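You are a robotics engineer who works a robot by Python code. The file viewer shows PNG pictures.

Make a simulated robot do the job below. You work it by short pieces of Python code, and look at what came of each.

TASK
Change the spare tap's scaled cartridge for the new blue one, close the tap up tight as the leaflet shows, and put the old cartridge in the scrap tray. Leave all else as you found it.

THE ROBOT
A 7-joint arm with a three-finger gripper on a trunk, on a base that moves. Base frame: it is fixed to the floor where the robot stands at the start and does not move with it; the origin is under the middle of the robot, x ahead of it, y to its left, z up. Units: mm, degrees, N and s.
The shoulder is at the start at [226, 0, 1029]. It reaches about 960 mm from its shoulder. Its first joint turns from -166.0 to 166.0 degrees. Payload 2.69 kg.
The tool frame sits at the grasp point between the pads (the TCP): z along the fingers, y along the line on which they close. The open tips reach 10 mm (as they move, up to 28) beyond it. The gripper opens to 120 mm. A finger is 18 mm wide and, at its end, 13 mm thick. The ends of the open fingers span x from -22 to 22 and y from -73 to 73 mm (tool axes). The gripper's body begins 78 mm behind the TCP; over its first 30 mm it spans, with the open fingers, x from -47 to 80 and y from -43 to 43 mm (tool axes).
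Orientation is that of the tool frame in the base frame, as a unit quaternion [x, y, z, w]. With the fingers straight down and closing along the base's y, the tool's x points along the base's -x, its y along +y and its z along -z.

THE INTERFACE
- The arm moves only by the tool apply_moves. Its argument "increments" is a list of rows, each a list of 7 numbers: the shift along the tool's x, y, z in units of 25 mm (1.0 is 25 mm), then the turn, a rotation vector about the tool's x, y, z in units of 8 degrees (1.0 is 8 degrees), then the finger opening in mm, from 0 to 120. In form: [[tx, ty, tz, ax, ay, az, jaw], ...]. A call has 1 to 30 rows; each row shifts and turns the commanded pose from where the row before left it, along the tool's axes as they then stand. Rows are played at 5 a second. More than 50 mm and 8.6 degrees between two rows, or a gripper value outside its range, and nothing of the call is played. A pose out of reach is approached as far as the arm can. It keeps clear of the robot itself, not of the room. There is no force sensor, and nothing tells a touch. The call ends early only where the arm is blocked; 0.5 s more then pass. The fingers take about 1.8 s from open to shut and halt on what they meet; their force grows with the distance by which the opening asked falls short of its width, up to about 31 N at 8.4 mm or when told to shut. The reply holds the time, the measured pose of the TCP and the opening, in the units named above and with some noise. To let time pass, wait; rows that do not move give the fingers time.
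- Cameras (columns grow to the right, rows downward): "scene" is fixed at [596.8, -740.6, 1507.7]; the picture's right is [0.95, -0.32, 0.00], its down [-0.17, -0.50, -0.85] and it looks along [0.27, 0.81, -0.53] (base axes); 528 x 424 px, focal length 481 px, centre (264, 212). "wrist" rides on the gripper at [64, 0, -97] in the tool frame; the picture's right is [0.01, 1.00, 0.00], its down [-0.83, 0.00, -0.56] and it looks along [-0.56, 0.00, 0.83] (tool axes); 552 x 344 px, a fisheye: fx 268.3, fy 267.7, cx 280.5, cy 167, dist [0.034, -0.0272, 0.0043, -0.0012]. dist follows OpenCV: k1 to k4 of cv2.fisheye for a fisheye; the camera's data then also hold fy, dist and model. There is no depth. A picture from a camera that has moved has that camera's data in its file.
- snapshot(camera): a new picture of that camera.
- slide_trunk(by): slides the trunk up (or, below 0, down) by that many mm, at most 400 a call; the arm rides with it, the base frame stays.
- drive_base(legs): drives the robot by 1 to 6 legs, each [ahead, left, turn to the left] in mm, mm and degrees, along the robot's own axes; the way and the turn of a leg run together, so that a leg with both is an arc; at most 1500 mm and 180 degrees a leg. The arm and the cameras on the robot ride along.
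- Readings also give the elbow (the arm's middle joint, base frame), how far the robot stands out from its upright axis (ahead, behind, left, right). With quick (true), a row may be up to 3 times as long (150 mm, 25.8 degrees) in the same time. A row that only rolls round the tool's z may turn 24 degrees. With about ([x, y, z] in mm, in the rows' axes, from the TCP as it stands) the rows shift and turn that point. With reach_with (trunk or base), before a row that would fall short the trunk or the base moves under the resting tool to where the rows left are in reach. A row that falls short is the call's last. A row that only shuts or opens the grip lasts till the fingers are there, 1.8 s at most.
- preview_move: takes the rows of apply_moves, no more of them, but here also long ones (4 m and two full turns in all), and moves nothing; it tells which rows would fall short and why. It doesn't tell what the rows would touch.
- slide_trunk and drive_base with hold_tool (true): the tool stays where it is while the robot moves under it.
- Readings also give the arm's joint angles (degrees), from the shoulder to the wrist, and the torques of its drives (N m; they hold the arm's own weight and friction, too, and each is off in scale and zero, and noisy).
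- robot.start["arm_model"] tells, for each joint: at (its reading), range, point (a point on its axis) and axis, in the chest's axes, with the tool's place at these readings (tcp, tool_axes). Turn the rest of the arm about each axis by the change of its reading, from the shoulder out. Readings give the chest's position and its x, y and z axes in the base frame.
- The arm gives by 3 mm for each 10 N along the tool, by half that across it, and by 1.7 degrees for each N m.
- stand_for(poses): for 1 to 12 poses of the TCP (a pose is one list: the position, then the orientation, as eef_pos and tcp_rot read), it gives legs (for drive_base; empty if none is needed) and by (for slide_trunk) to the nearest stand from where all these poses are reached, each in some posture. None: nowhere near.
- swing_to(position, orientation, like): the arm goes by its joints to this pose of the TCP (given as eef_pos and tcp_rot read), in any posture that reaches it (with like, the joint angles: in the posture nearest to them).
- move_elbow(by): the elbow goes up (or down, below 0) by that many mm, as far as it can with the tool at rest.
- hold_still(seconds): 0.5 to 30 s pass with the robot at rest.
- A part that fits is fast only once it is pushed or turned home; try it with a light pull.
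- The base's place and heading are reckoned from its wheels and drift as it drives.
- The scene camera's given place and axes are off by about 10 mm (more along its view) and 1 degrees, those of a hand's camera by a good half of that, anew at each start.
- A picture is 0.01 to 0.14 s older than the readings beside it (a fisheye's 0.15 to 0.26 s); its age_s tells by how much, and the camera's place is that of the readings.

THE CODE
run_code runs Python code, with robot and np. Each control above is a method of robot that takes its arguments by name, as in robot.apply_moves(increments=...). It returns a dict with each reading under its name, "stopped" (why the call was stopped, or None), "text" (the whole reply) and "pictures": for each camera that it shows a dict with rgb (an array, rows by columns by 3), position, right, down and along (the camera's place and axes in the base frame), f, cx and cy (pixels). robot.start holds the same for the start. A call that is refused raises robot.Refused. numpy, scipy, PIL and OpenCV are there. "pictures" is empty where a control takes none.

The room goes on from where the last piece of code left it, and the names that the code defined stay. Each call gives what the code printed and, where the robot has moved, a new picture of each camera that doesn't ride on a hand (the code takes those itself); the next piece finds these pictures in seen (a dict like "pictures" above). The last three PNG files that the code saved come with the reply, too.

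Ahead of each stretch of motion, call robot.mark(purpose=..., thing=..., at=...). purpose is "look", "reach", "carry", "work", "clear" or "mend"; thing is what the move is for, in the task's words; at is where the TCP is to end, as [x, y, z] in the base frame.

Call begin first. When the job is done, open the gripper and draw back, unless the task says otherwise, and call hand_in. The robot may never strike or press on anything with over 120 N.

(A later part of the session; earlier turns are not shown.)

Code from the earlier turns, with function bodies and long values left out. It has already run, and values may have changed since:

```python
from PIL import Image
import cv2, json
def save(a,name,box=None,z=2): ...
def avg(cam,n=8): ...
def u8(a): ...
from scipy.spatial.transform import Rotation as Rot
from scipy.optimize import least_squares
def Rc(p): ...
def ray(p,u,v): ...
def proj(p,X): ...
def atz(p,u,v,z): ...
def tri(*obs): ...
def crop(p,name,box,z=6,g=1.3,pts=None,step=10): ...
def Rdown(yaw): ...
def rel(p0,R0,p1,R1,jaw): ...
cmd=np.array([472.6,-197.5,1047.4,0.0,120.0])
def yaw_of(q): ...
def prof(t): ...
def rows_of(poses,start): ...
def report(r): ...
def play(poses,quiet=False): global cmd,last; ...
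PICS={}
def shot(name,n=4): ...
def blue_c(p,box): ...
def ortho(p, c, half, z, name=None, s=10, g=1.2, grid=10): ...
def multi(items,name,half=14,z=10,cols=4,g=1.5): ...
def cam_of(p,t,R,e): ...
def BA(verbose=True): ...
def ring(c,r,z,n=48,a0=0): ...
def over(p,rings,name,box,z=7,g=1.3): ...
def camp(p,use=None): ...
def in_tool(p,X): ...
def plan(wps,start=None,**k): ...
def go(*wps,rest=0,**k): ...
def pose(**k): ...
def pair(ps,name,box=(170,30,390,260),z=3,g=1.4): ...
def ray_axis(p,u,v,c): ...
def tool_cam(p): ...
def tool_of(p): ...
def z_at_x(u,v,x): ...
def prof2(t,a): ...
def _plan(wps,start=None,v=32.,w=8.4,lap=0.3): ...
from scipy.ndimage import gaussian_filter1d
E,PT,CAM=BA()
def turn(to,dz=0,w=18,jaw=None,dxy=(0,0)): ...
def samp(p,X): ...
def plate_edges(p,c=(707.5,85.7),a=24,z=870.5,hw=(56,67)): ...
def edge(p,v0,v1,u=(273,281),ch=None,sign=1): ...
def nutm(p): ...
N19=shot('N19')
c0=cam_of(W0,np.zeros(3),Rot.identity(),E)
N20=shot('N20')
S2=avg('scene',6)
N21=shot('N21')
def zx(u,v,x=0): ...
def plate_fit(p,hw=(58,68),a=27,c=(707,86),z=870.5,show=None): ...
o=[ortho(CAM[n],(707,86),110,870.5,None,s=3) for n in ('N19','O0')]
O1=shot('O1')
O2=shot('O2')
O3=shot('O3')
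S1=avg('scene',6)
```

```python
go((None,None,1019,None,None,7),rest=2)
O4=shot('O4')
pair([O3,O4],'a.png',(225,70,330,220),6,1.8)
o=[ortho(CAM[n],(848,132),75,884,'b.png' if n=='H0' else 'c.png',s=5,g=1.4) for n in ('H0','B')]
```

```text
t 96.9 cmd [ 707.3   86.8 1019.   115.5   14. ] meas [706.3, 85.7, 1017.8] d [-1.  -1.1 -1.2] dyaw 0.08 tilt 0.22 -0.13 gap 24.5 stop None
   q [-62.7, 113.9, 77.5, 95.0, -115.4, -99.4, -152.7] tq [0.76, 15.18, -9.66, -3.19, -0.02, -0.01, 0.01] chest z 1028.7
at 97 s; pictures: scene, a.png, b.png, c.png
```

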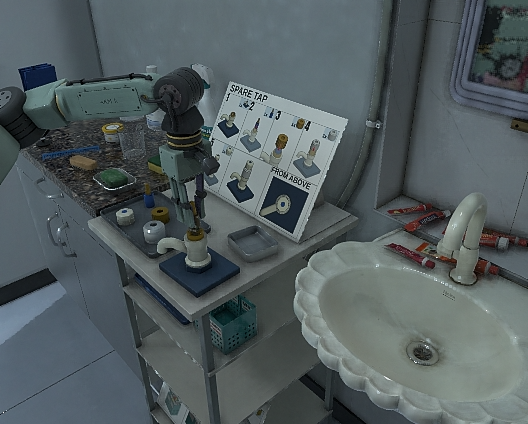

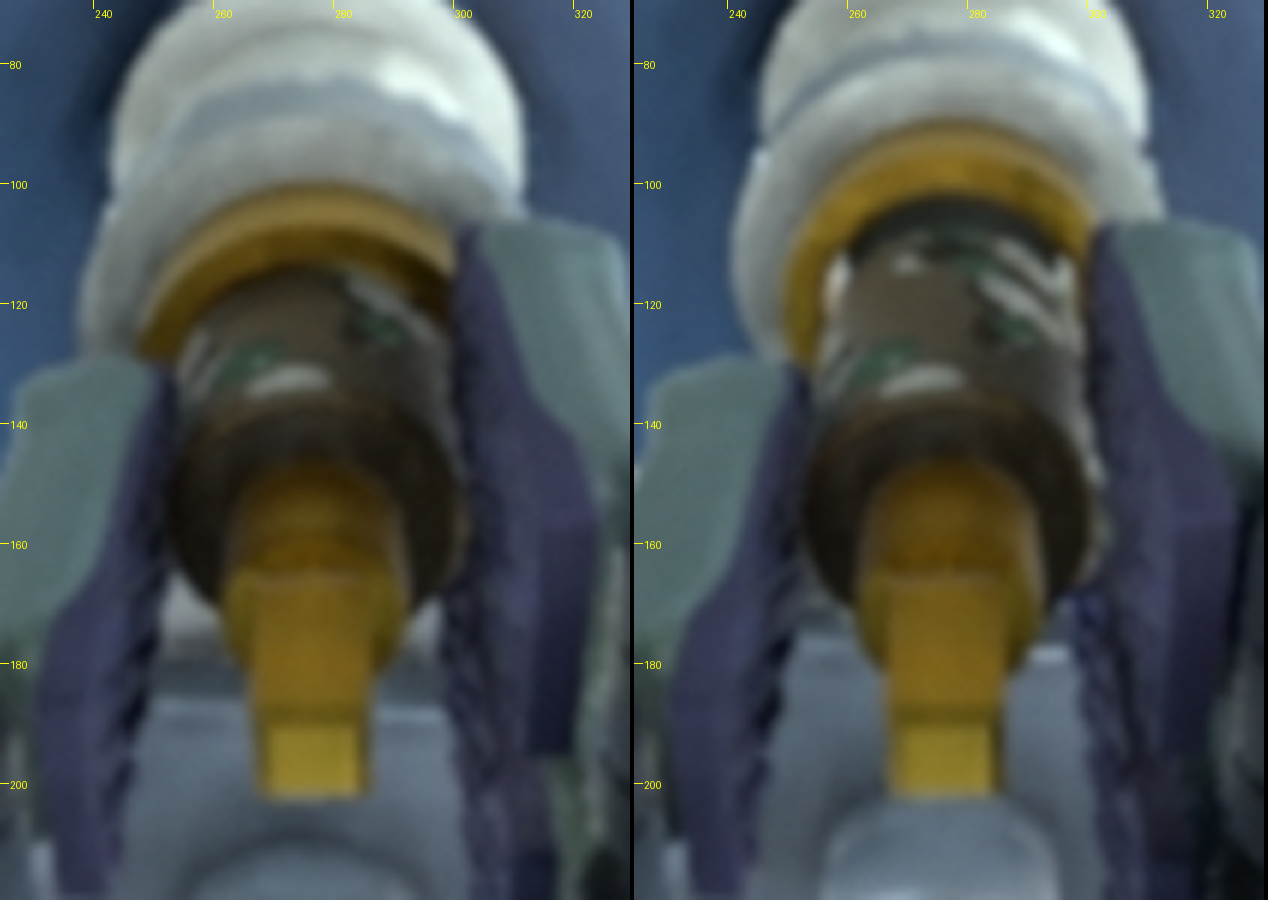

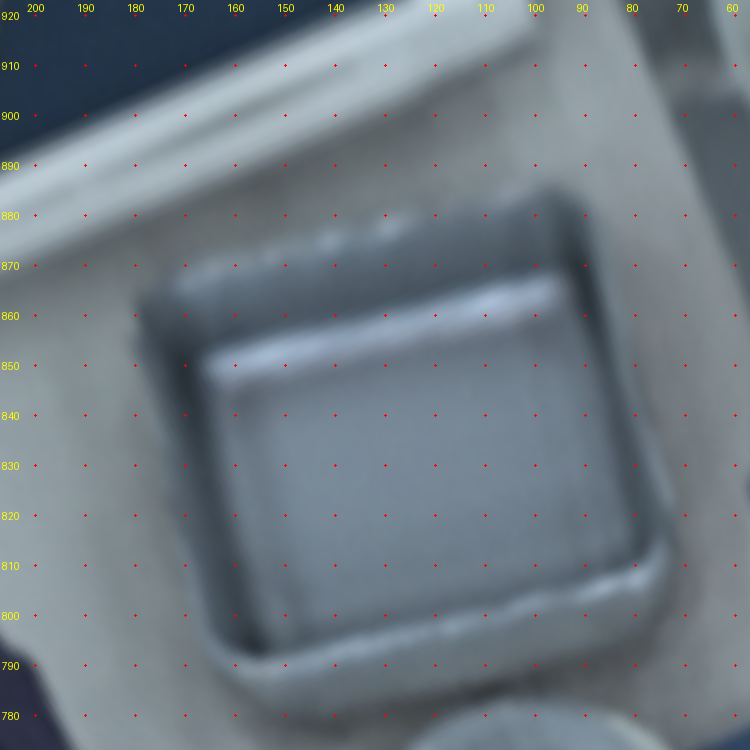

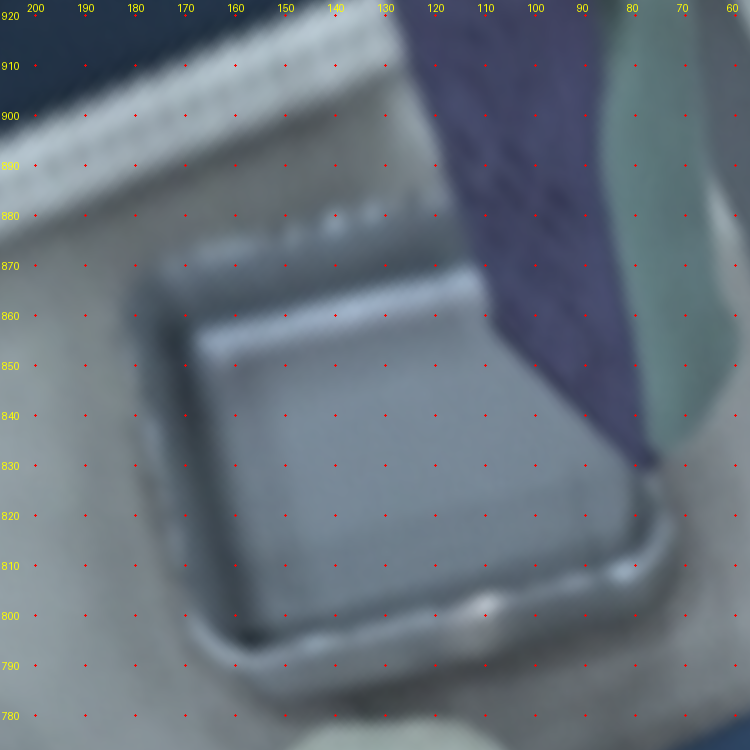

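```python
print(zx(277,107.3,12))
CAM['N21']=camp(N21); print(atz(CAM['N21'],245.5,234.8,862),atz(CAM['N21'],238,327,926))
robot.mark(purpose="carry",thing="the old cartridge, to the scrap tray",at=[839,127,916])
go((None,None,1036,None,None,14),(839,127,1020,104,None,32,.4),(839,127,926,None,None,24,.5),(None,None,916.5,None,None,4,.4),rest=2)
O5=shot('O5'); S1=avg('scene',6)
crop(O5,'a.png',(130,20,430,300),3.5,1.5,step=20); crop(S1,'b.png',(210,185,300,275),10,1.5)
```

```text
[12.   -0.13 52.26]
[647.89 389.96 862.  ] [643.92 395.75 926.  ]
t 99.8 cmd [839.  127.  916.5 104.   14. ] meas [839.6, 127.5, 915.8] d [ 0.6  0.5 -0.7] dyaw 0.06 tilt 0.00 -0.00 gap 24.5 stop None
   q [-46.1, 103.0, 89.4, 67.4, -101.8, -95.5, -126.0] tq [0.34, 21.56, -9.83, -1.34, -0.07, -0.01, 0.05] chest z 1029.0
at 100 s; pictures: scene, a.png, b.png
```

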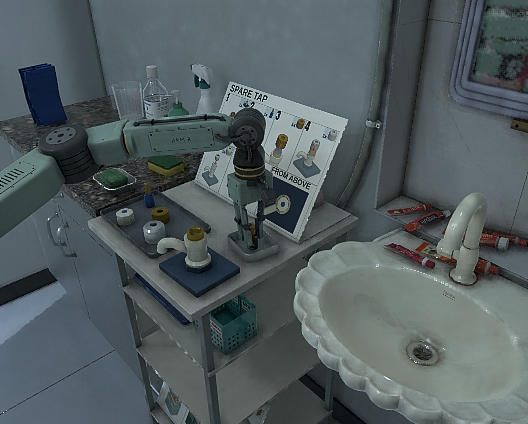

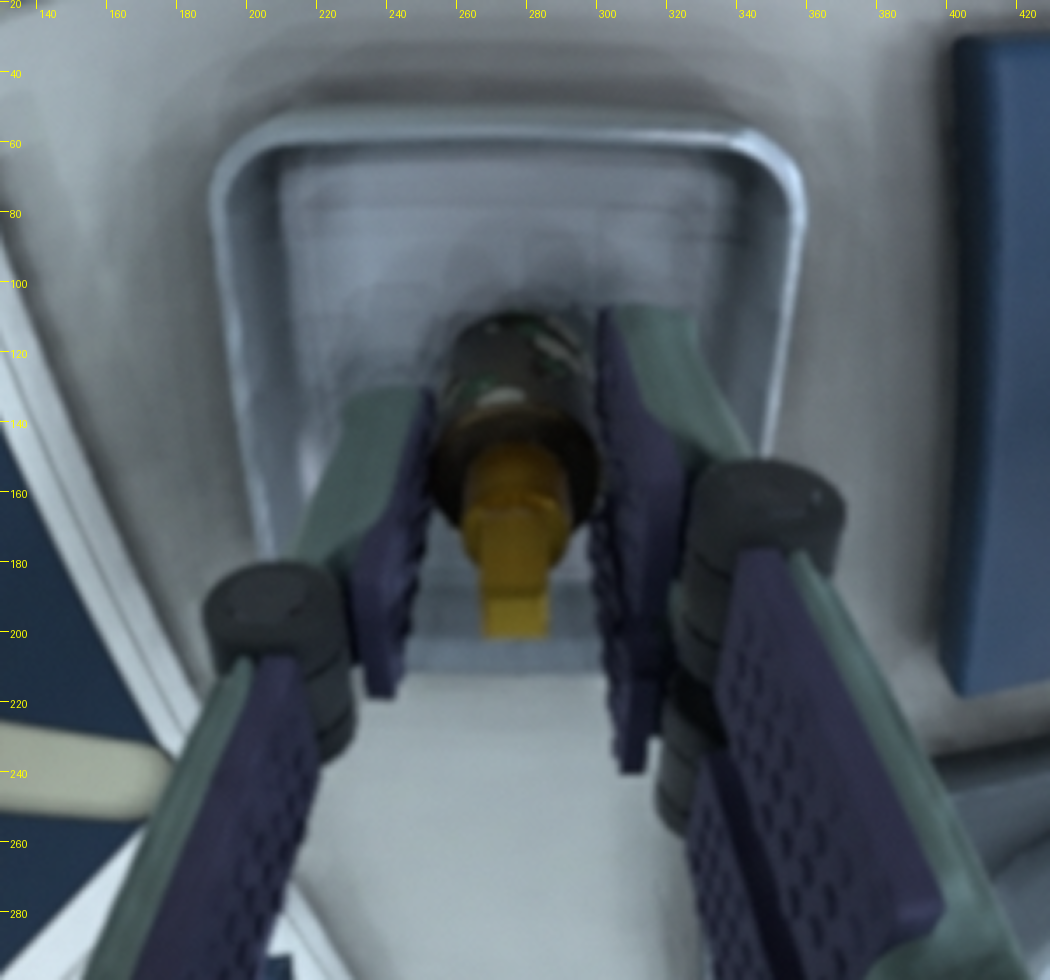

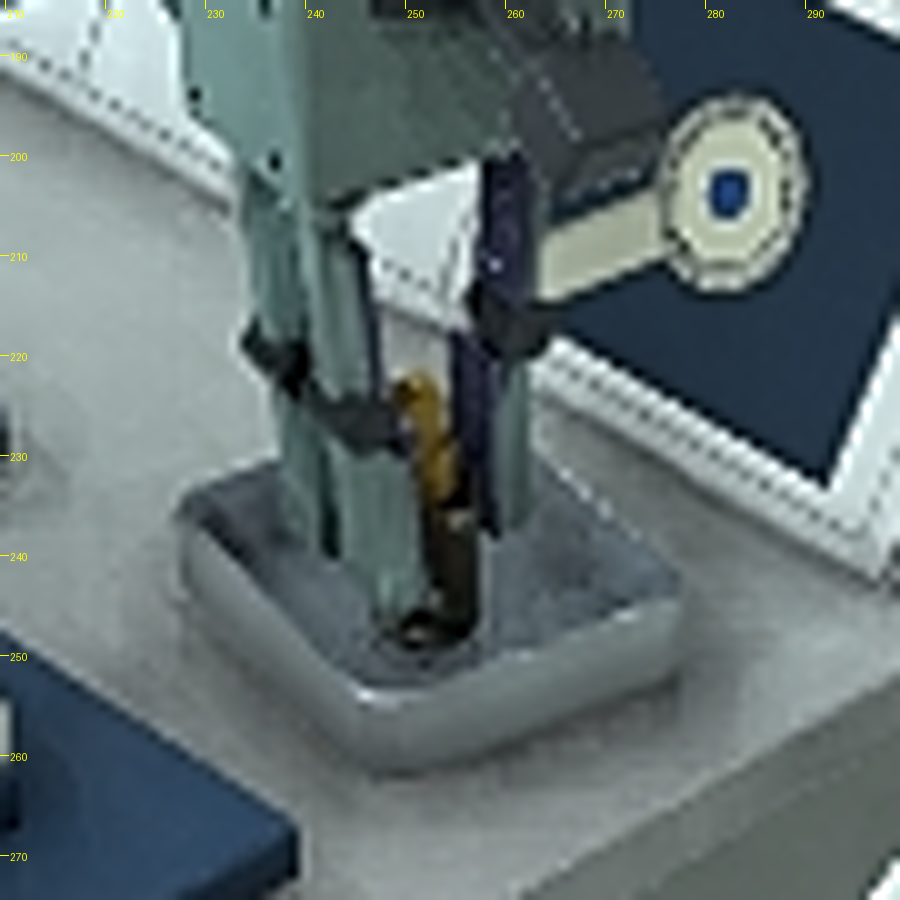

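```python
play([pose(z=914),pose(z=914)])
robot.mark(purpose="clear",thing="the old cartridge",at=[839,127,985])
play([pose(jaw=42),pose(jaw=42)])
O6=shot('O6')
robot.mark(purpose="reach",thing="the new blue cartridge",at=[644,399,914])
go((None,None,995,None,None,26),(643.5,399,995,115,None,40,.55),(643.5,399,968,None,None,14,.5),rest=3)
B0=shot('B0'); CAM['B0']=camp(B0)
pair([O5,O6],'a.png',(225,85,330,220),4.5,1.8)
crop(B0,'b.png',(230,75,330,175),10,1.8)
```

```text
t 100.3 cmd [839. 127. 914. 104.  14.] meas [840.0, 126.1, 913.9] d [ 1.  -0.9 -0.1] dyaw 0.06 tilt 0.00 -0.00 gap 24.5 stop None
   q [-46.1, 102.8, 89.5, 67.4, -101.7, -95.4, -126.0] tq [0.41, 20.22, -8.9, -1.1, 0.05, 0.06, 0.03] chest z 1029.0
t 101.3 cmd [839. 127. 914. 104.  42.] meas [838.6, 127.5, 913.8] d [-0.4  0.5 -0.2] dyaw 0.06 tilt 0.00 -0.00 gap 42.1 stop None
   q [-46.2, 102.8, 89.5, 67.5, -101.7, -95.3, -126.1] tq [0.36, 21.51, -9.49, -1.11, -0.01, -0.05, 0.04] chest z 1029.0
t 105.0 cmd [643.5 399.  968.  115.   42. ] meas [641.5, 397.1, 968.4] d [-2.  -1.9  0.4] dyaw 0.07 tilt 0.00 -0.00 gap 42.1 stop None
   q [-84.6, 105.6, 82.3, 78.6, -104.0, -100.5, -111.3] tq [0.62, 19.95, -9.78, -1.69, -0.03, -0.06, 0.01] chest z 1029.2
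at 105 s; pictures: scene, a.png, b.png
```

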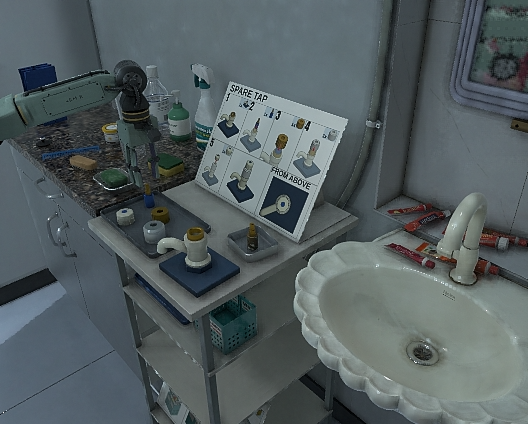

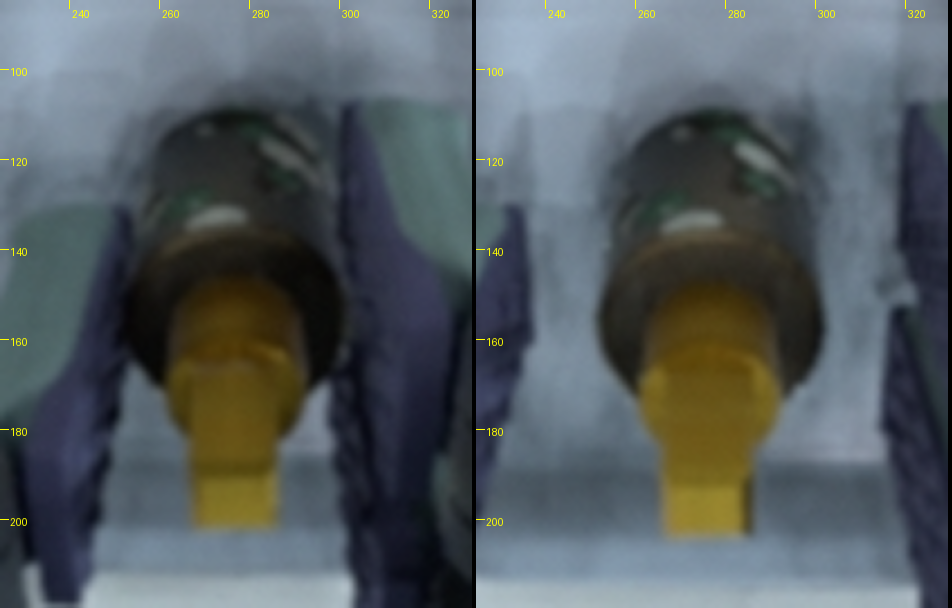

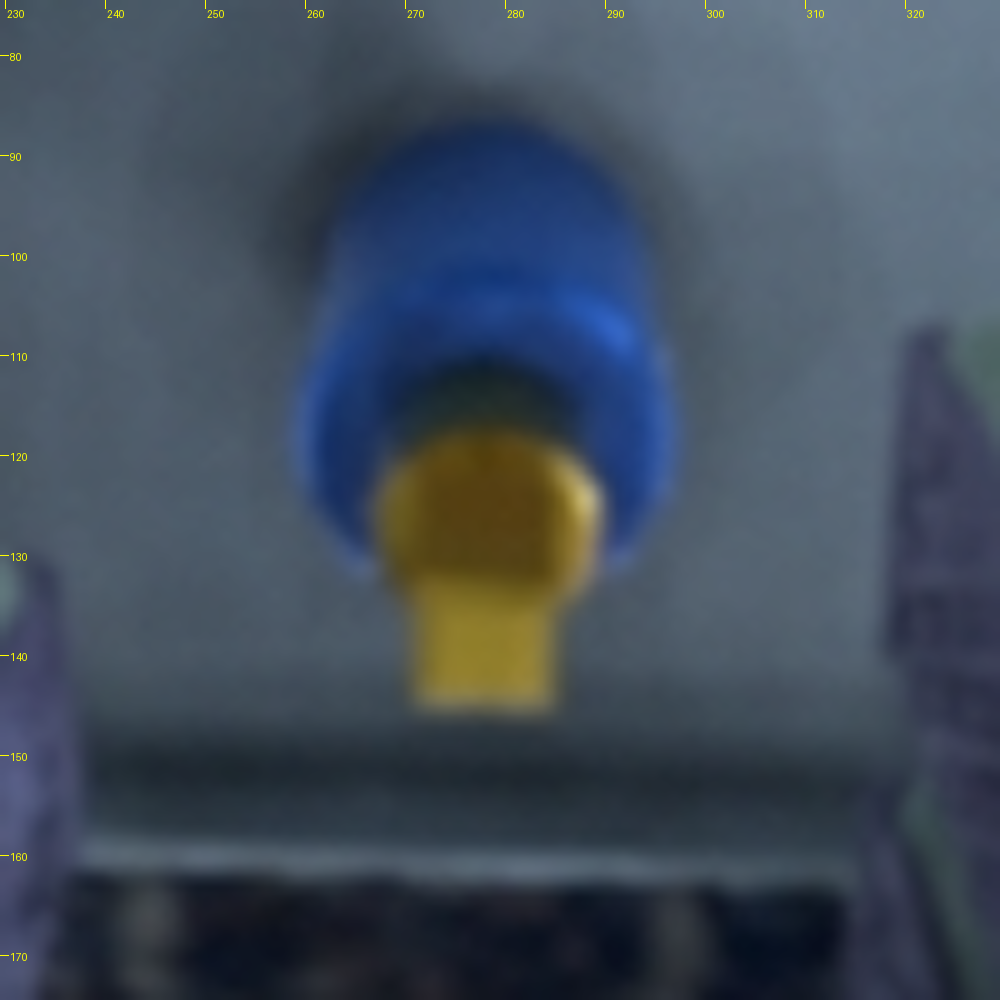

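```python
def zz(u,v,z):
    o,d=ray(c0,u,v); return o+d*(z-o[2])/d[2]
q=zz(278,139.2,40); print(q,zz(278,127,40+16),zz(278,86.5,40+65))
d=Rdown(cmd[3]).apply([q[0],q[1],0]); print(d)
go((cmd[0]+d[0],cmd[1]+d[1],914.5,114.5,None,13),rest=3)
B1=shot('B1')
pair([O1,B1],'a.png',(225,85,330,220),6.5,1.8)
```

```text
[-2.64  0.56 40.  ] [-2.42  0.44 56.  ] [  9.32   0.05 105.  ]
[-1.63  2.16  0.  ]
t 106.9 cmd [641.87 401.16 914.5  114.5   42.  ] meas [641.8, 401.1, 914.7] d [-0.07 -0.06  0.2 ] dyaw -0.00 tilt 0.10 0.06 gap 42.1 stop None
   q [-85.8, 101.8, 85.4, 81.8, -101.1, -96.3, -111.6] tq [0.34, 19.53, -10.13, -1.29, -0.03, -0.02, 0.06] chest z 1026.6
at 107 s; pictures: scene, a.png
```

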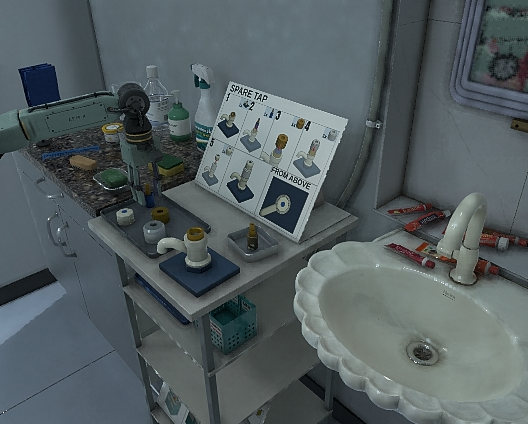

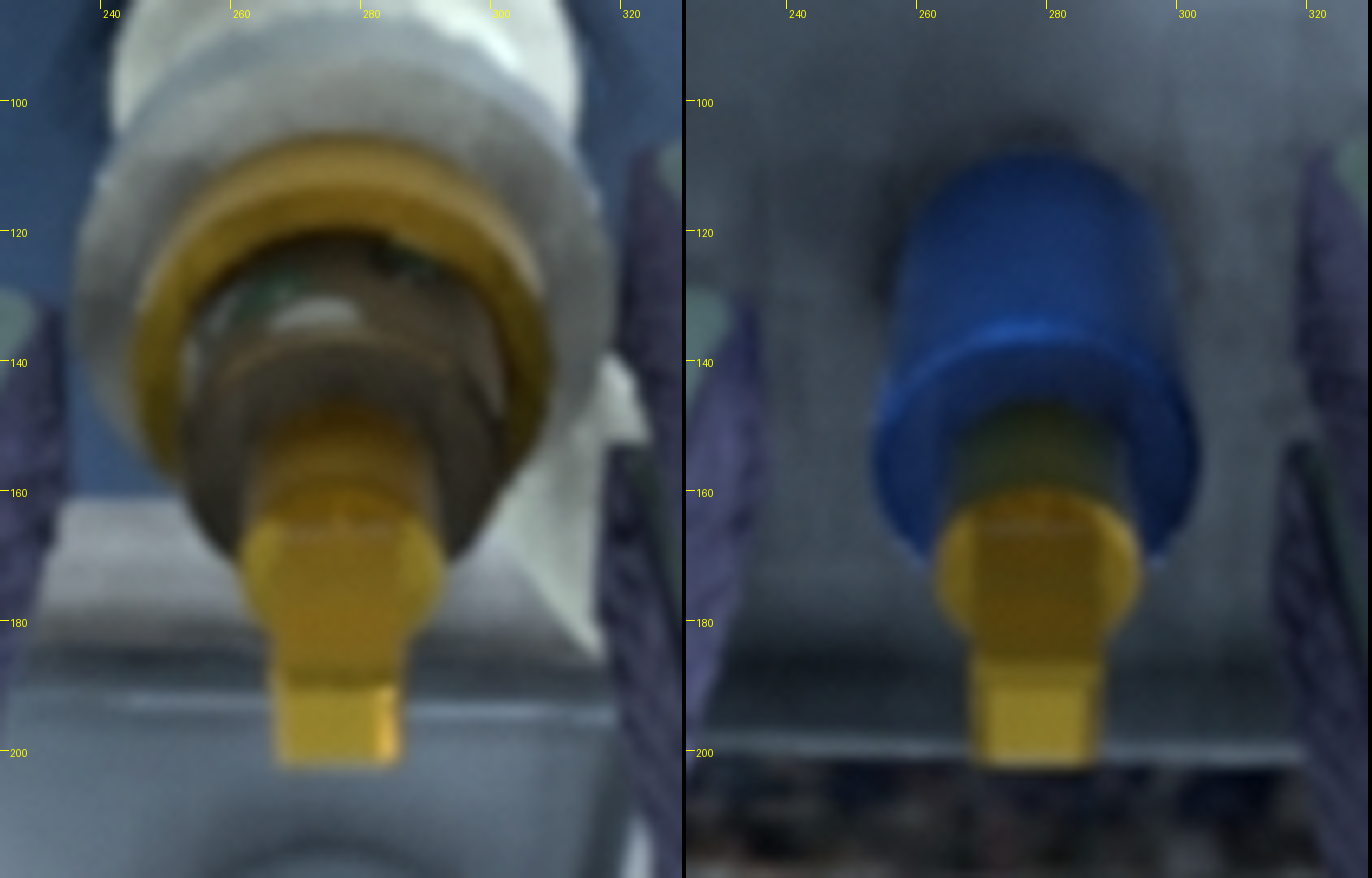

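```python
play([pose(jaw=14),pose(jaw=14)])
B2=shot('B2')
robot.mark(purpose="carry",thing="the new cartridge, into the tap",at=[707,86.5,992])
go((None,None,1045,None,None,26),(707.3,86.8,1045,115.5,None,38,.5),(None,None,1019,None,None,10,.4),rest=3)
B3=shot('B3')
pair([O4,B3],'a.png',(225,70,330,220),6,1.8)
def shift(pa,pb,box,mask=None):
    a=pa['rgb'].astype(np.float32).mean(2); b=pb['rgb'].astype(np.float32).mean(2)
    T=a[box[1]:box[3],box[0]:box[2]]; m=12; I=b[box[1]-m:box[3]+m,box[0]-m:box[2]+m]
    r=cv2.matchTemplate(I,T,cv2.TM_CCOEFF_NORMED); j,i=np.unravel_index(r.argmax(),r.shape)
    sub=lambda y:.5*(y[0]-y[2])/(y[0]-2*y[1]+y[2])
    return round(i-m+sub(r[j,i-1:i+2]),2),round(j-m+sub(r[j-1:j+2,i]),2),round(float(r.max()),3)
print('tap',shift(O4,B3,(240,72,314,101)),'flange',shift(O4,B3,(235,50,320,80)),'stem',shift(O4,B3,(258,160,296,206)))
```

```text
t 108.1 cmd [641.87 401.16 914.5  114.5   14.  ] meas [641.9, 401.1, 914.7] d [ 0.03 -0.06  0.2 ] dyaw -0.00 tilt 0.10 0.06 gap 24.5 stop None
   q [-85.8, 101.8, 85.4, 81.8, -101.1, -96.3, -111.6] tq [0.51, 19.29, -10.38, -1.04, -0.02, -0.03, 0.07] chest z 1026.6
t 112.2 cmd [ 707.3   86.8 1019.   115.5   14. ] meas [707.3, 87.3, 1018.9] d [ 0.   0.5 -0.1] dyaw 0.08 tilt -0.04 -0.16 gap 24.5 stop None
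   q [-63.3, 116.1, 79.3, 94.9, -117.3, -97.3, -151.6] tq [0.46, 16.01, -9.81, -3.53, -0.01, 0.01, 0.08] chest z 1026.8
tap (np.float64(0.73), np.float64(0.77), 0.989) flange (np.float64(0.72), np.float64(0.94), 0.994) stem (np.float64(-0.74), np.float64(0.08), 0.952)
at 112 s; pictures: scene, a.png
```

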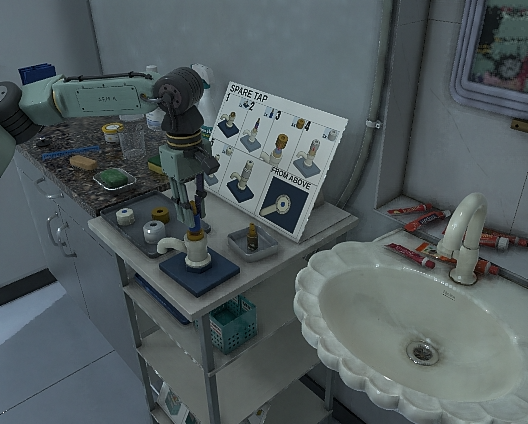

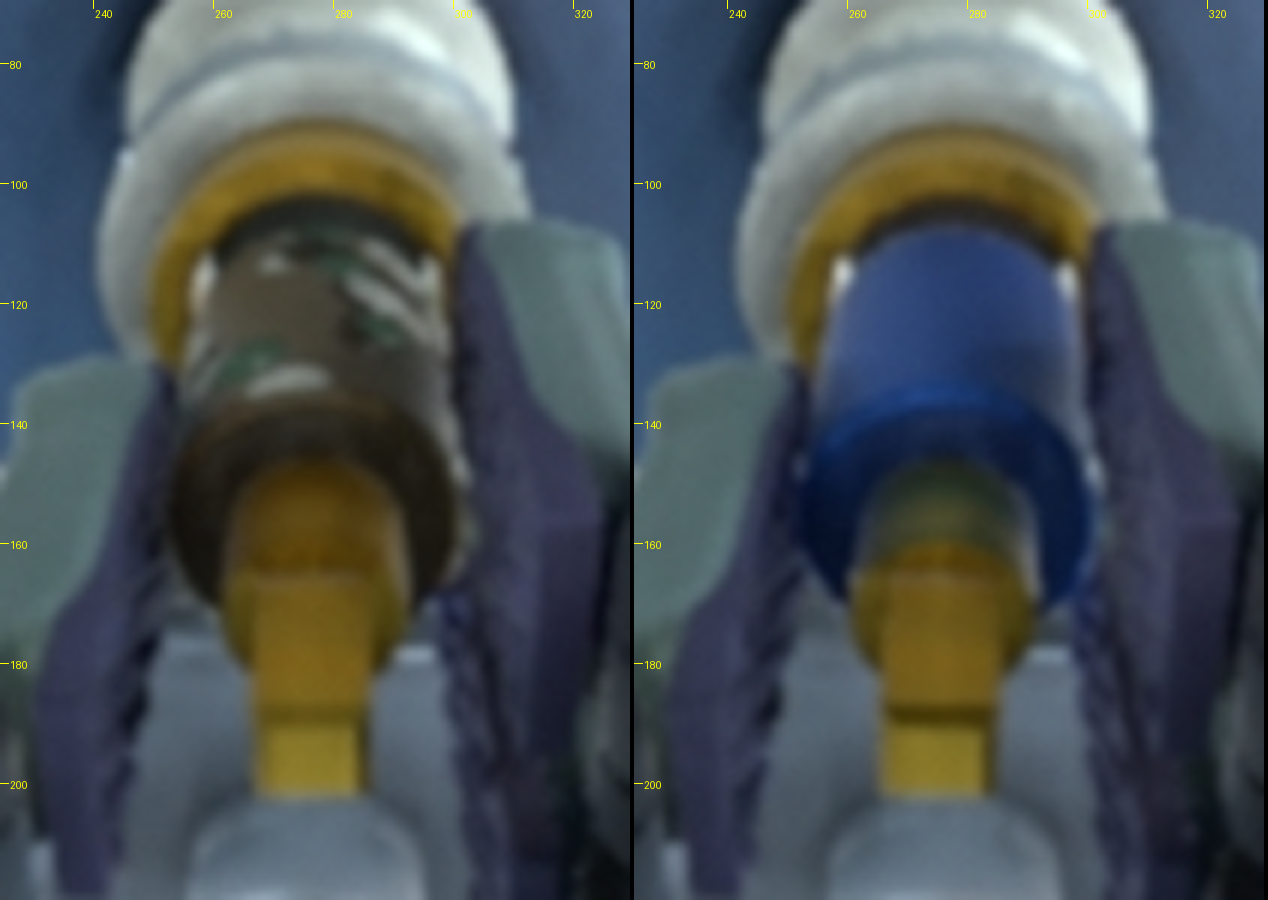

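```python
go((706.7,86.8,1014,None,None,3),(None,None,1002,None,None,3,.6),rest=2)
B4=shot('B4')
print('tap',shift(O3,B4,(240,75,314,106)),'stem',shift(O3,B4,(258,160,296,206)))
pair([O3,B4],'a.png',(225,70,330,220),6,1.8)
```

```text
t 114.1 cmd [ 706.7   86.8 1002.   115.5   14. ] meas [706.9, 87.4, 1003.4] d [0.2 0.6 1.4] dyaw 0.08 tilt -0.04 -0.16 gap 24.5 stop None
   q [-63.6, 114.8, 80.2, 96.7, -116.1, -95.9, -152.3] tq [0.56, 15.65, -9.82, -3.56, -0.05, 0.02, 0.04] chest z 1026.8
tap (np.float64(0.28), np.float64(-1.35), 0.986) stem (np.float64(-0.57), np.float64(-0.41), 0.935)
at 114 s; pictures: scene, a.png
```

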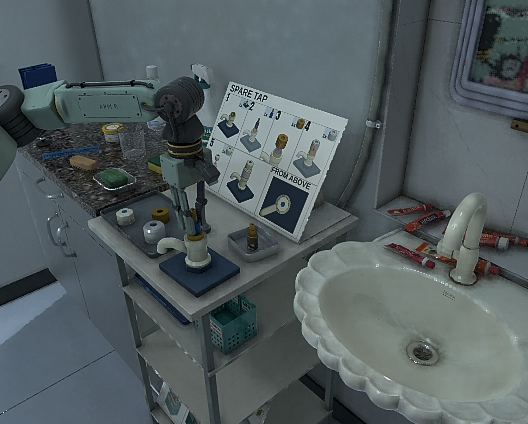

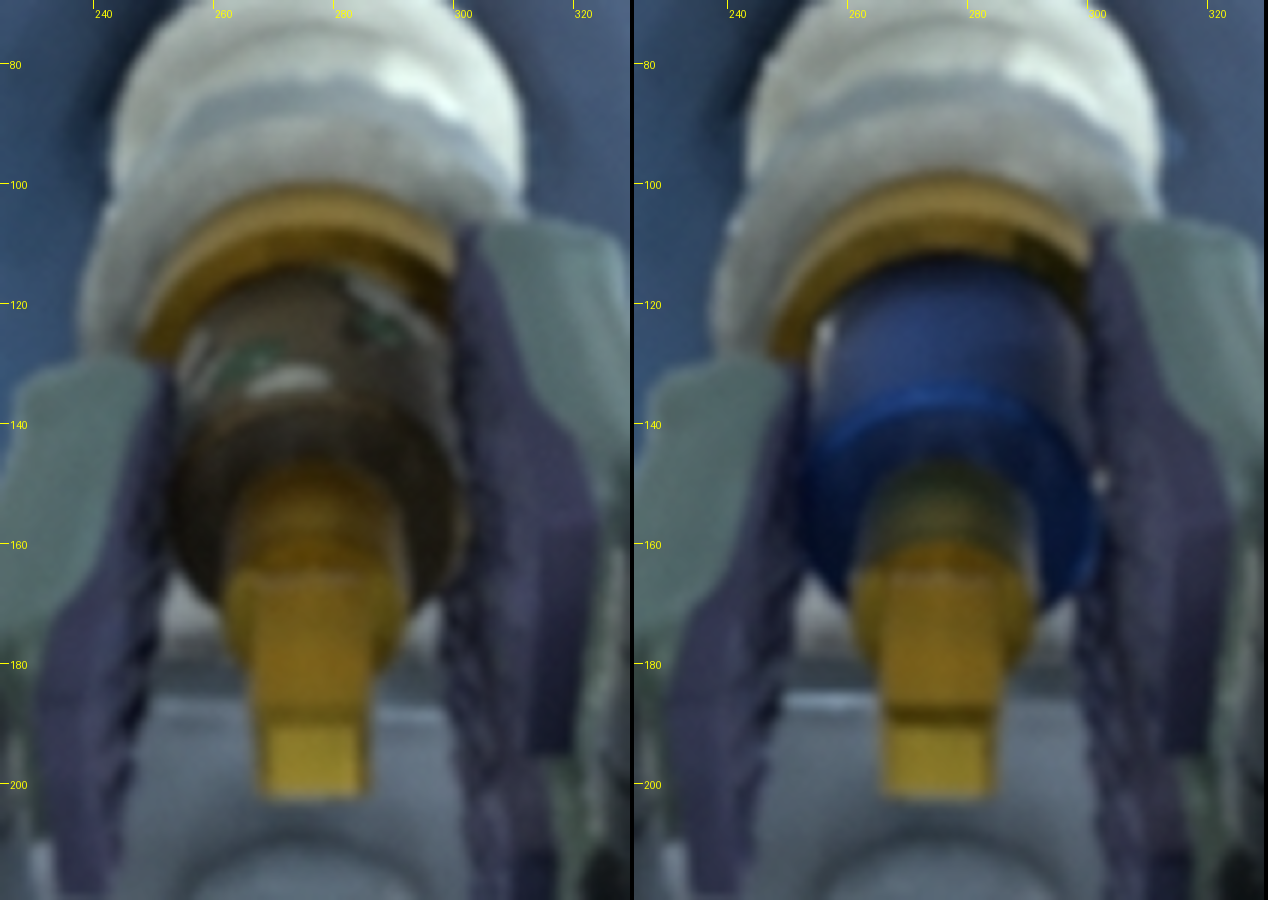

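```python
robot.mark(purpose="work",thing="push the new cartridge home",at=[707,86.8,991])
go((706.7,87.0,989,None,None,3),rest=2)
B5=shot('B5')
print('tap',shift(O2,B5,(240,80,298,112)),'stem',shift(O2,B5,(258,160,296,206)))
pair([O2,B5],'a.png',(225,70,330,220),6,1.8)
```

```text
t 115.8 cmd [706.7  87.  989.  115.5  14. ] meas [706.7, 85.7, 991.1] d [ 0.  -1.3  2.1] dyaw 0.23 tilt 0.00 -0.00 gap 24.5 stop None
   q [-63.6, 114.0, 80.8, 97.6, -115.1, -95.1, -152.8] tq [0.57, 13.83, -7.46, -1.81, -0.1, 0.13, 0.03] chest z 1026.9
tap (np.float64(0.18), np.float64(-0.26), 0.991) stem (np.float64(-0.8), np.float64(-0.05), 0.958)
at 116 s; pictures: scene, a.png
```

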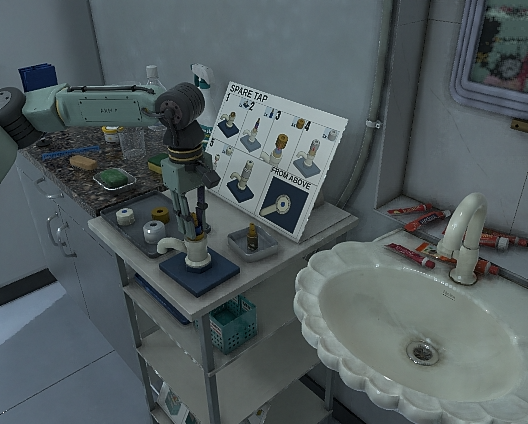

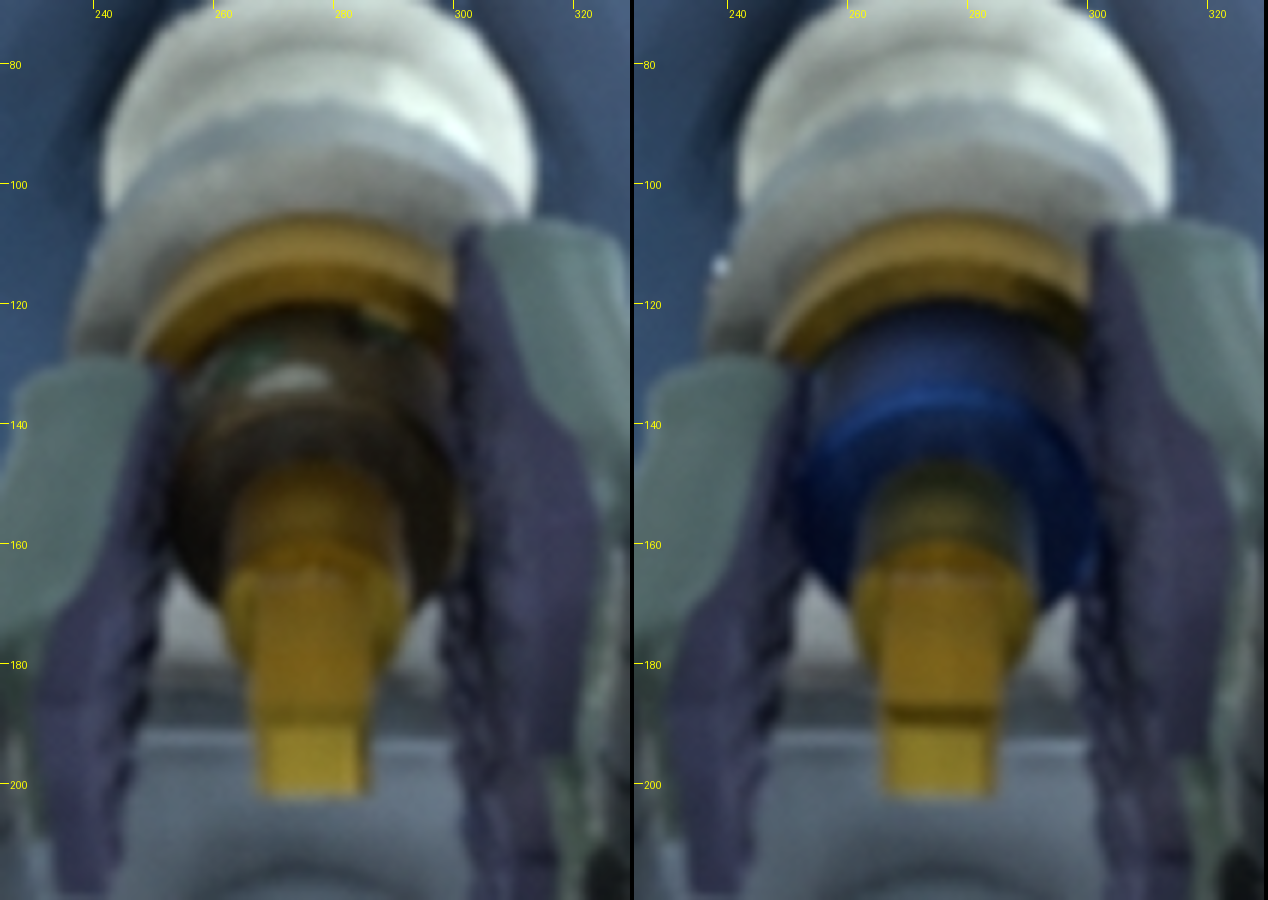

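```python
play([pose(z=987),pose(z=986.5),pose(z=986.5),pose(z=989),pose(z=991),pose(z=991)],quiet=True)
robot.mark(purpose="clear",thing="the new cartridge",at=[707,87,1050])
play([pose(jaw=44),pose(jaw=44)])
B6=shot('B6')
print('tap',shift(O1,B6,(240,80,314,112)),'stem',shift(O1,B6,(258,160,296,206)))
robot.mark(purpose="reach",thing="the brass nut",at=[659.5,317,896])
go((None,None,1062,None,None,24),(659.5,317,1045,119,56,40,.4),(None,None,940,None,None,28,.55),rest=3)
M0=shot('M0')
pair([O1,B6],'a.png',(225,70,330,220),6,1.8)
crop(M0,'b.png',(215,60,345,190),7,1.8)
```

```text
t 118.1 cmd [706.7  87.  991.  115.5  44. ] meas [705.8, 87.2, 991.3] d [-0.9  0.2  0.3] dyaw 0.23 tilt 0.00 -0.00 gap 44.3 stop None
   q [-63.7, 113.9, 80.8, 97.7, -115.1, -95.1, -152.8] tq [0.4, 15.2, -9.62, -3.44, -0.03, -0.04, 0.06] chest z 1026.8
tap (np.float64(0.09), np.float64(-0.16), 0.995) stem (np.float64(-0.11), np.float64(1.01), 0.942)
t 121.4 cmd [659.5 317.  940.  119.   56. ] meas [659.7, 317.0, 939.4] d [ 0.2  0.  -0.6] dyaw -0.18 tilt -0.26 -0.02 gap 56.1 stop None
   q [-83.5, 105.5, 83.4, 90.8, -105.6, -95.9, -127.9] tq [0.54, 18.3, -10.35, -1.95, -0.06, -0.04, 0.02] chest z 1026.1
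at 121 s; pictures: scene, a.png, b.png
```

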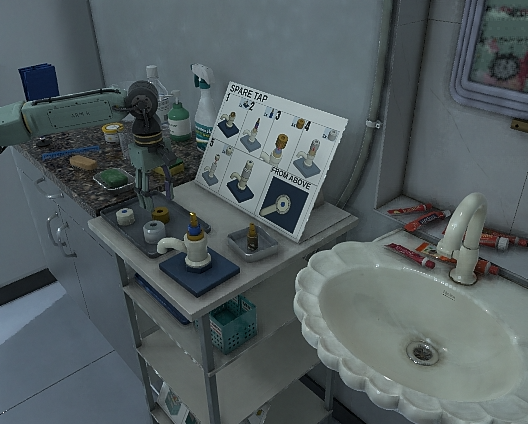

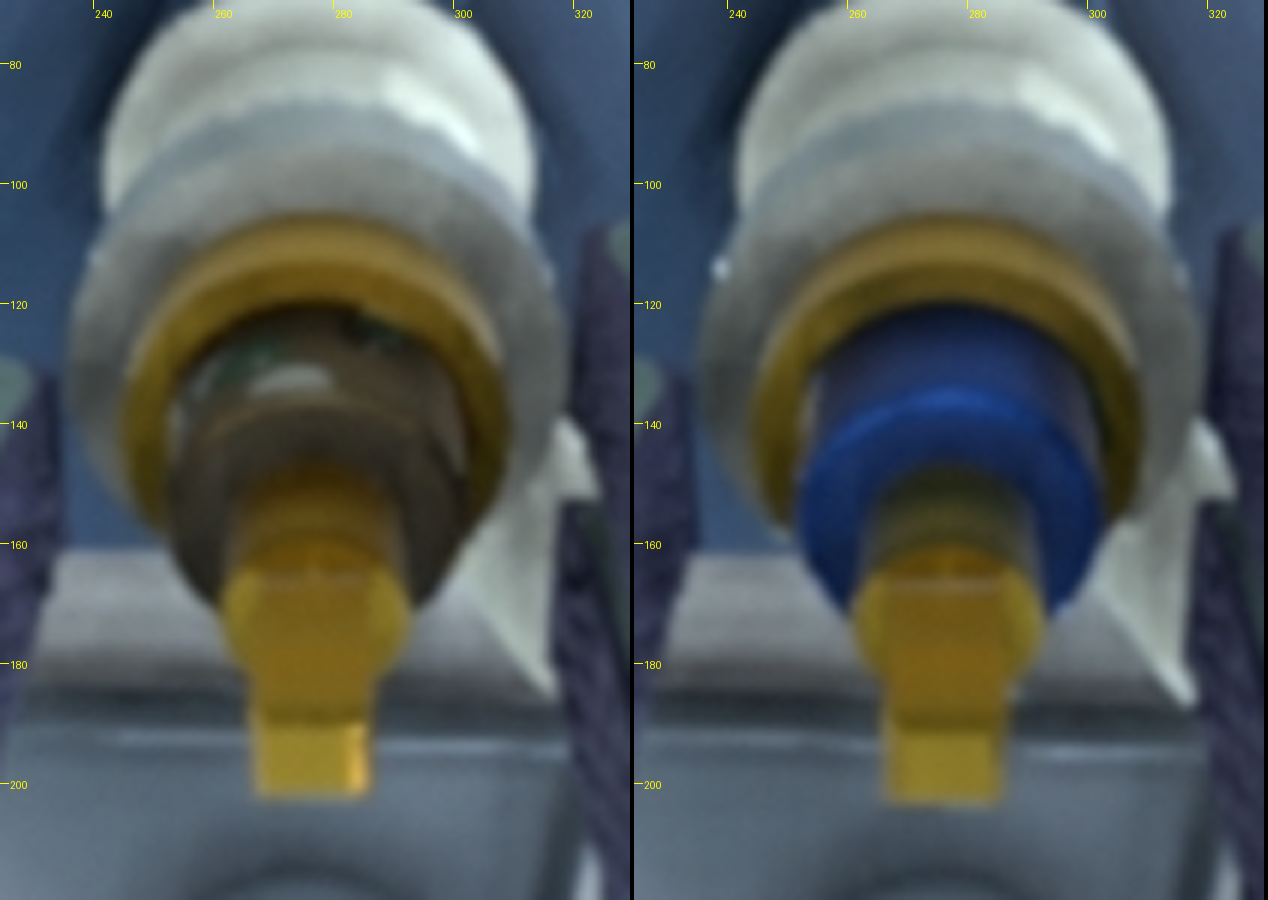

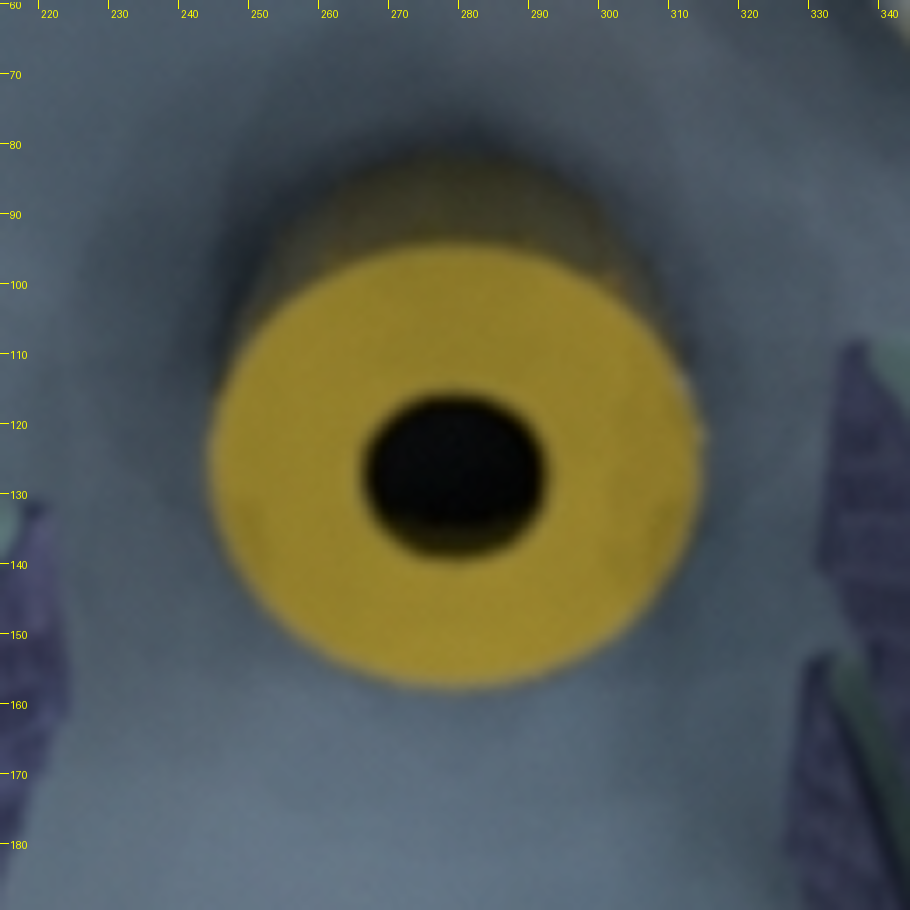

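```python
def tcam(p): return cam_of(p,np.zeros(3),Rot.identity(),E)
def circ_edges(p,x,r,ch,sign,angs=None,w=2.0):
    c=tcam(p); out=[]
    for a in (np.arange(0,360,6) if angs is None else angs):
        n=np.array([np.cos(np.radians(a)),np.sin(np.radians(a)),0]); rr=r+np.arange(-w,w+.01,.1); X=np.array(x)+rr[:,None]*n
        v=samp(c,X)@np.array(ch,float); g=sign*np.gradient(gaussian_filter1d(v,2)); j=g.argmax()
        if j<3 or j>len(g)-4: continue
        ww=np.clip(g-.6*g[j],0,None); out.append(proj(c,np.array(x)+(ww*rr).sum()/ww.sum()*n)[0])
    return np.array(out)
def circ_fit(p,x0,r,ch,sign,fix='r',angs=None,w=2.0):
    x=np.array([*x0,r],float); idx=[i for i in range(4) if 'xyzr'[i]!=fix]
    for it in range(3):
        uv=circ_edges(p,x[:3],x[3],ch,sign,angs,w); D=np.array([ray(c0,*q)[1] for q in uv]); o=c0['position']
        def f(y):
            z=x.copy(); z[idx]=y; P=o+D*((z[2]-o[2])/D[:,2])[:,None]; return np.hypot(P[:,0]-z[0],P[:,1]-z[1])-z[3]
        s=least_squares(f,x[idx],loss='cauchy',f_scale=.2); x[idx]=s.x
    return x,len(uv),np.median(np.abs(s.fun)).round(2)
Y=(1,1,-1.5)
r0=circ_fit(N20,(0,0,2.2),20.4,Y,-1,fix='x'); print('in hand',r0,circ_fit(N20,(0,0,2.2),7.6,Y,1,fix='x'))
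RN_=r0[0][3]
print('N21',circ_fit(N21,(0,4,2.2),RN_,Y,-1))
m=circ_fit(M0,(-1,1,51),RN_,Y,-1); print('M0',m, zz(279.4,127.5,51))
d=Rdown(cmd[3]).apply([m[0][0],m[0][1],0]); print(d)
```

```text
in hand (array([ 0.  ,  0.33,  1.78, 20.53]), 60, np.float64(0.06)) (array([0.  , 0.35, 1.61, 7.71]), 60, np.float64(0.06))
N21 (array([ 0.13,  4.31,  0.94, 20.53]), 60, np.float64(0.06))
M0 (array([ 0.77,  1.4 , 48.06, 20.53]), 60, np.float64(0.05)) [-0.44  1.31 51.  ]
[-0.85 -1.36  0.  ]
at 121 s; pictures: none, as the robot has not moved
```

```python
d=Rdown(cmd[3]).apply([.3,1.05,0])
go((cmd[0]+d[0],cmd[1]+d[1],896,None,None,13),rest=2)
M1=shot('M1'); print(circ_fit(M1,(0,0,6),RN_,Y,-1))
```

```text
t 122.9 cmd [658.73 316.23 896.   119.    56.  ] meas [658.9, 316.9, 895.6] d [ 0.17  0.67 -0.4 ] dyaw -0.18 tilt -0.26 -0.02 gap 56.1 stop None
   q [-84.1, 102.3, 86.7, 93.7, -102.4, -92.2, -129.0] tq [0.96, 18.15, -10.68, -1.55, -0.12, -0.06, -0.03] chest z 1030.0
(array([ 0.35,  0.13,  4.97, 20.53]), 60, np.float64(0.05))
at 123 s; pictures: scene
```

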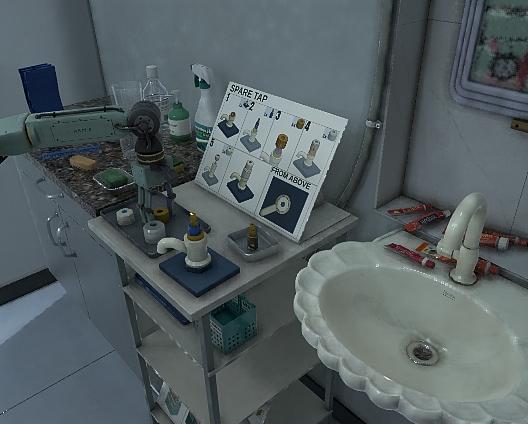

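```python
play([pose(jaw=30),pose(jaw=30)])
M2=shot('M2'); print(circ_fit(M2,(0,0,5),RN_,Y,-1))
for n in ('N2','N17','N19'): print(n,circ_fit(PICS[n],(0,0,2),RN_,Y,-1,angs=list(range(-120,121,6))))
robot.mark(purpose="carry",thing="the brass nut, onto the tap",at=[707,86.3,993])
go((None,None,1062,None,None,28),(706.9,86.4,1062,126,None,38,.5),(None,None,1030,None,None,14,.4),(None,None,1004,None,None,6,.4),rest=3)
M3=shot('M3')
pair([N19,M3],'a.png',(225,70,330,220),6,1.8)
print(circ_fit(M3,(0,0,5),RN_,Y,-1))
```

```text
t 124.1 cmd [658.73 316.23 896.   119.    30.  ] meas [659.0, 316.7, 895.8] d [ 0.27  0.47 -0.2 ] dyaw -0.18 tilt -0.26 -0.02 gap 40.8 stop None
   q [-84.1, 102.3, 86.6, 93.7, -102.4, -92.2, -129.0] tq [0.46, 17.57, -10.64, -1.09, -0.08, 0.02, 0.02] chest z 1030.0
(array([ 0.5 ,  0.23,  4.81, 20.53]), 60, np.float64(0.06))
N2 (array([-0.47,  0.48,  1.69, 20.53]), 41, np.float64(0.06))
N17 (array([ 0.49,  0.21,  0.86, 20.53]), 41, np.float64(0.04))
N19 (array([ 0.14,  0.31,  1.38, 20.53]), 41, np.float64(0.05))
t 128.6 cmd [ 706.9   86.4 1004.   126.    30. ] meas [707.0, 85.4, 1002.8] d [ 0.1 -1.  -1.2] dyaw 0.15 tilt 0.15 -0.05 gap 40.8 stop None
   q [-63.6, 116.5, 81.6, 96.5, -117.5, -94.6, -162.2] tq [0.75, 14.96, -9.52, -3.98, -0.01, -0.08, 0.11] chest z 1029.6
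(array([ 0.42,  0.19,  4.88, 20.53]), 60, np.float64(0.09))
at 129 s; pictures: scene, a.png
```

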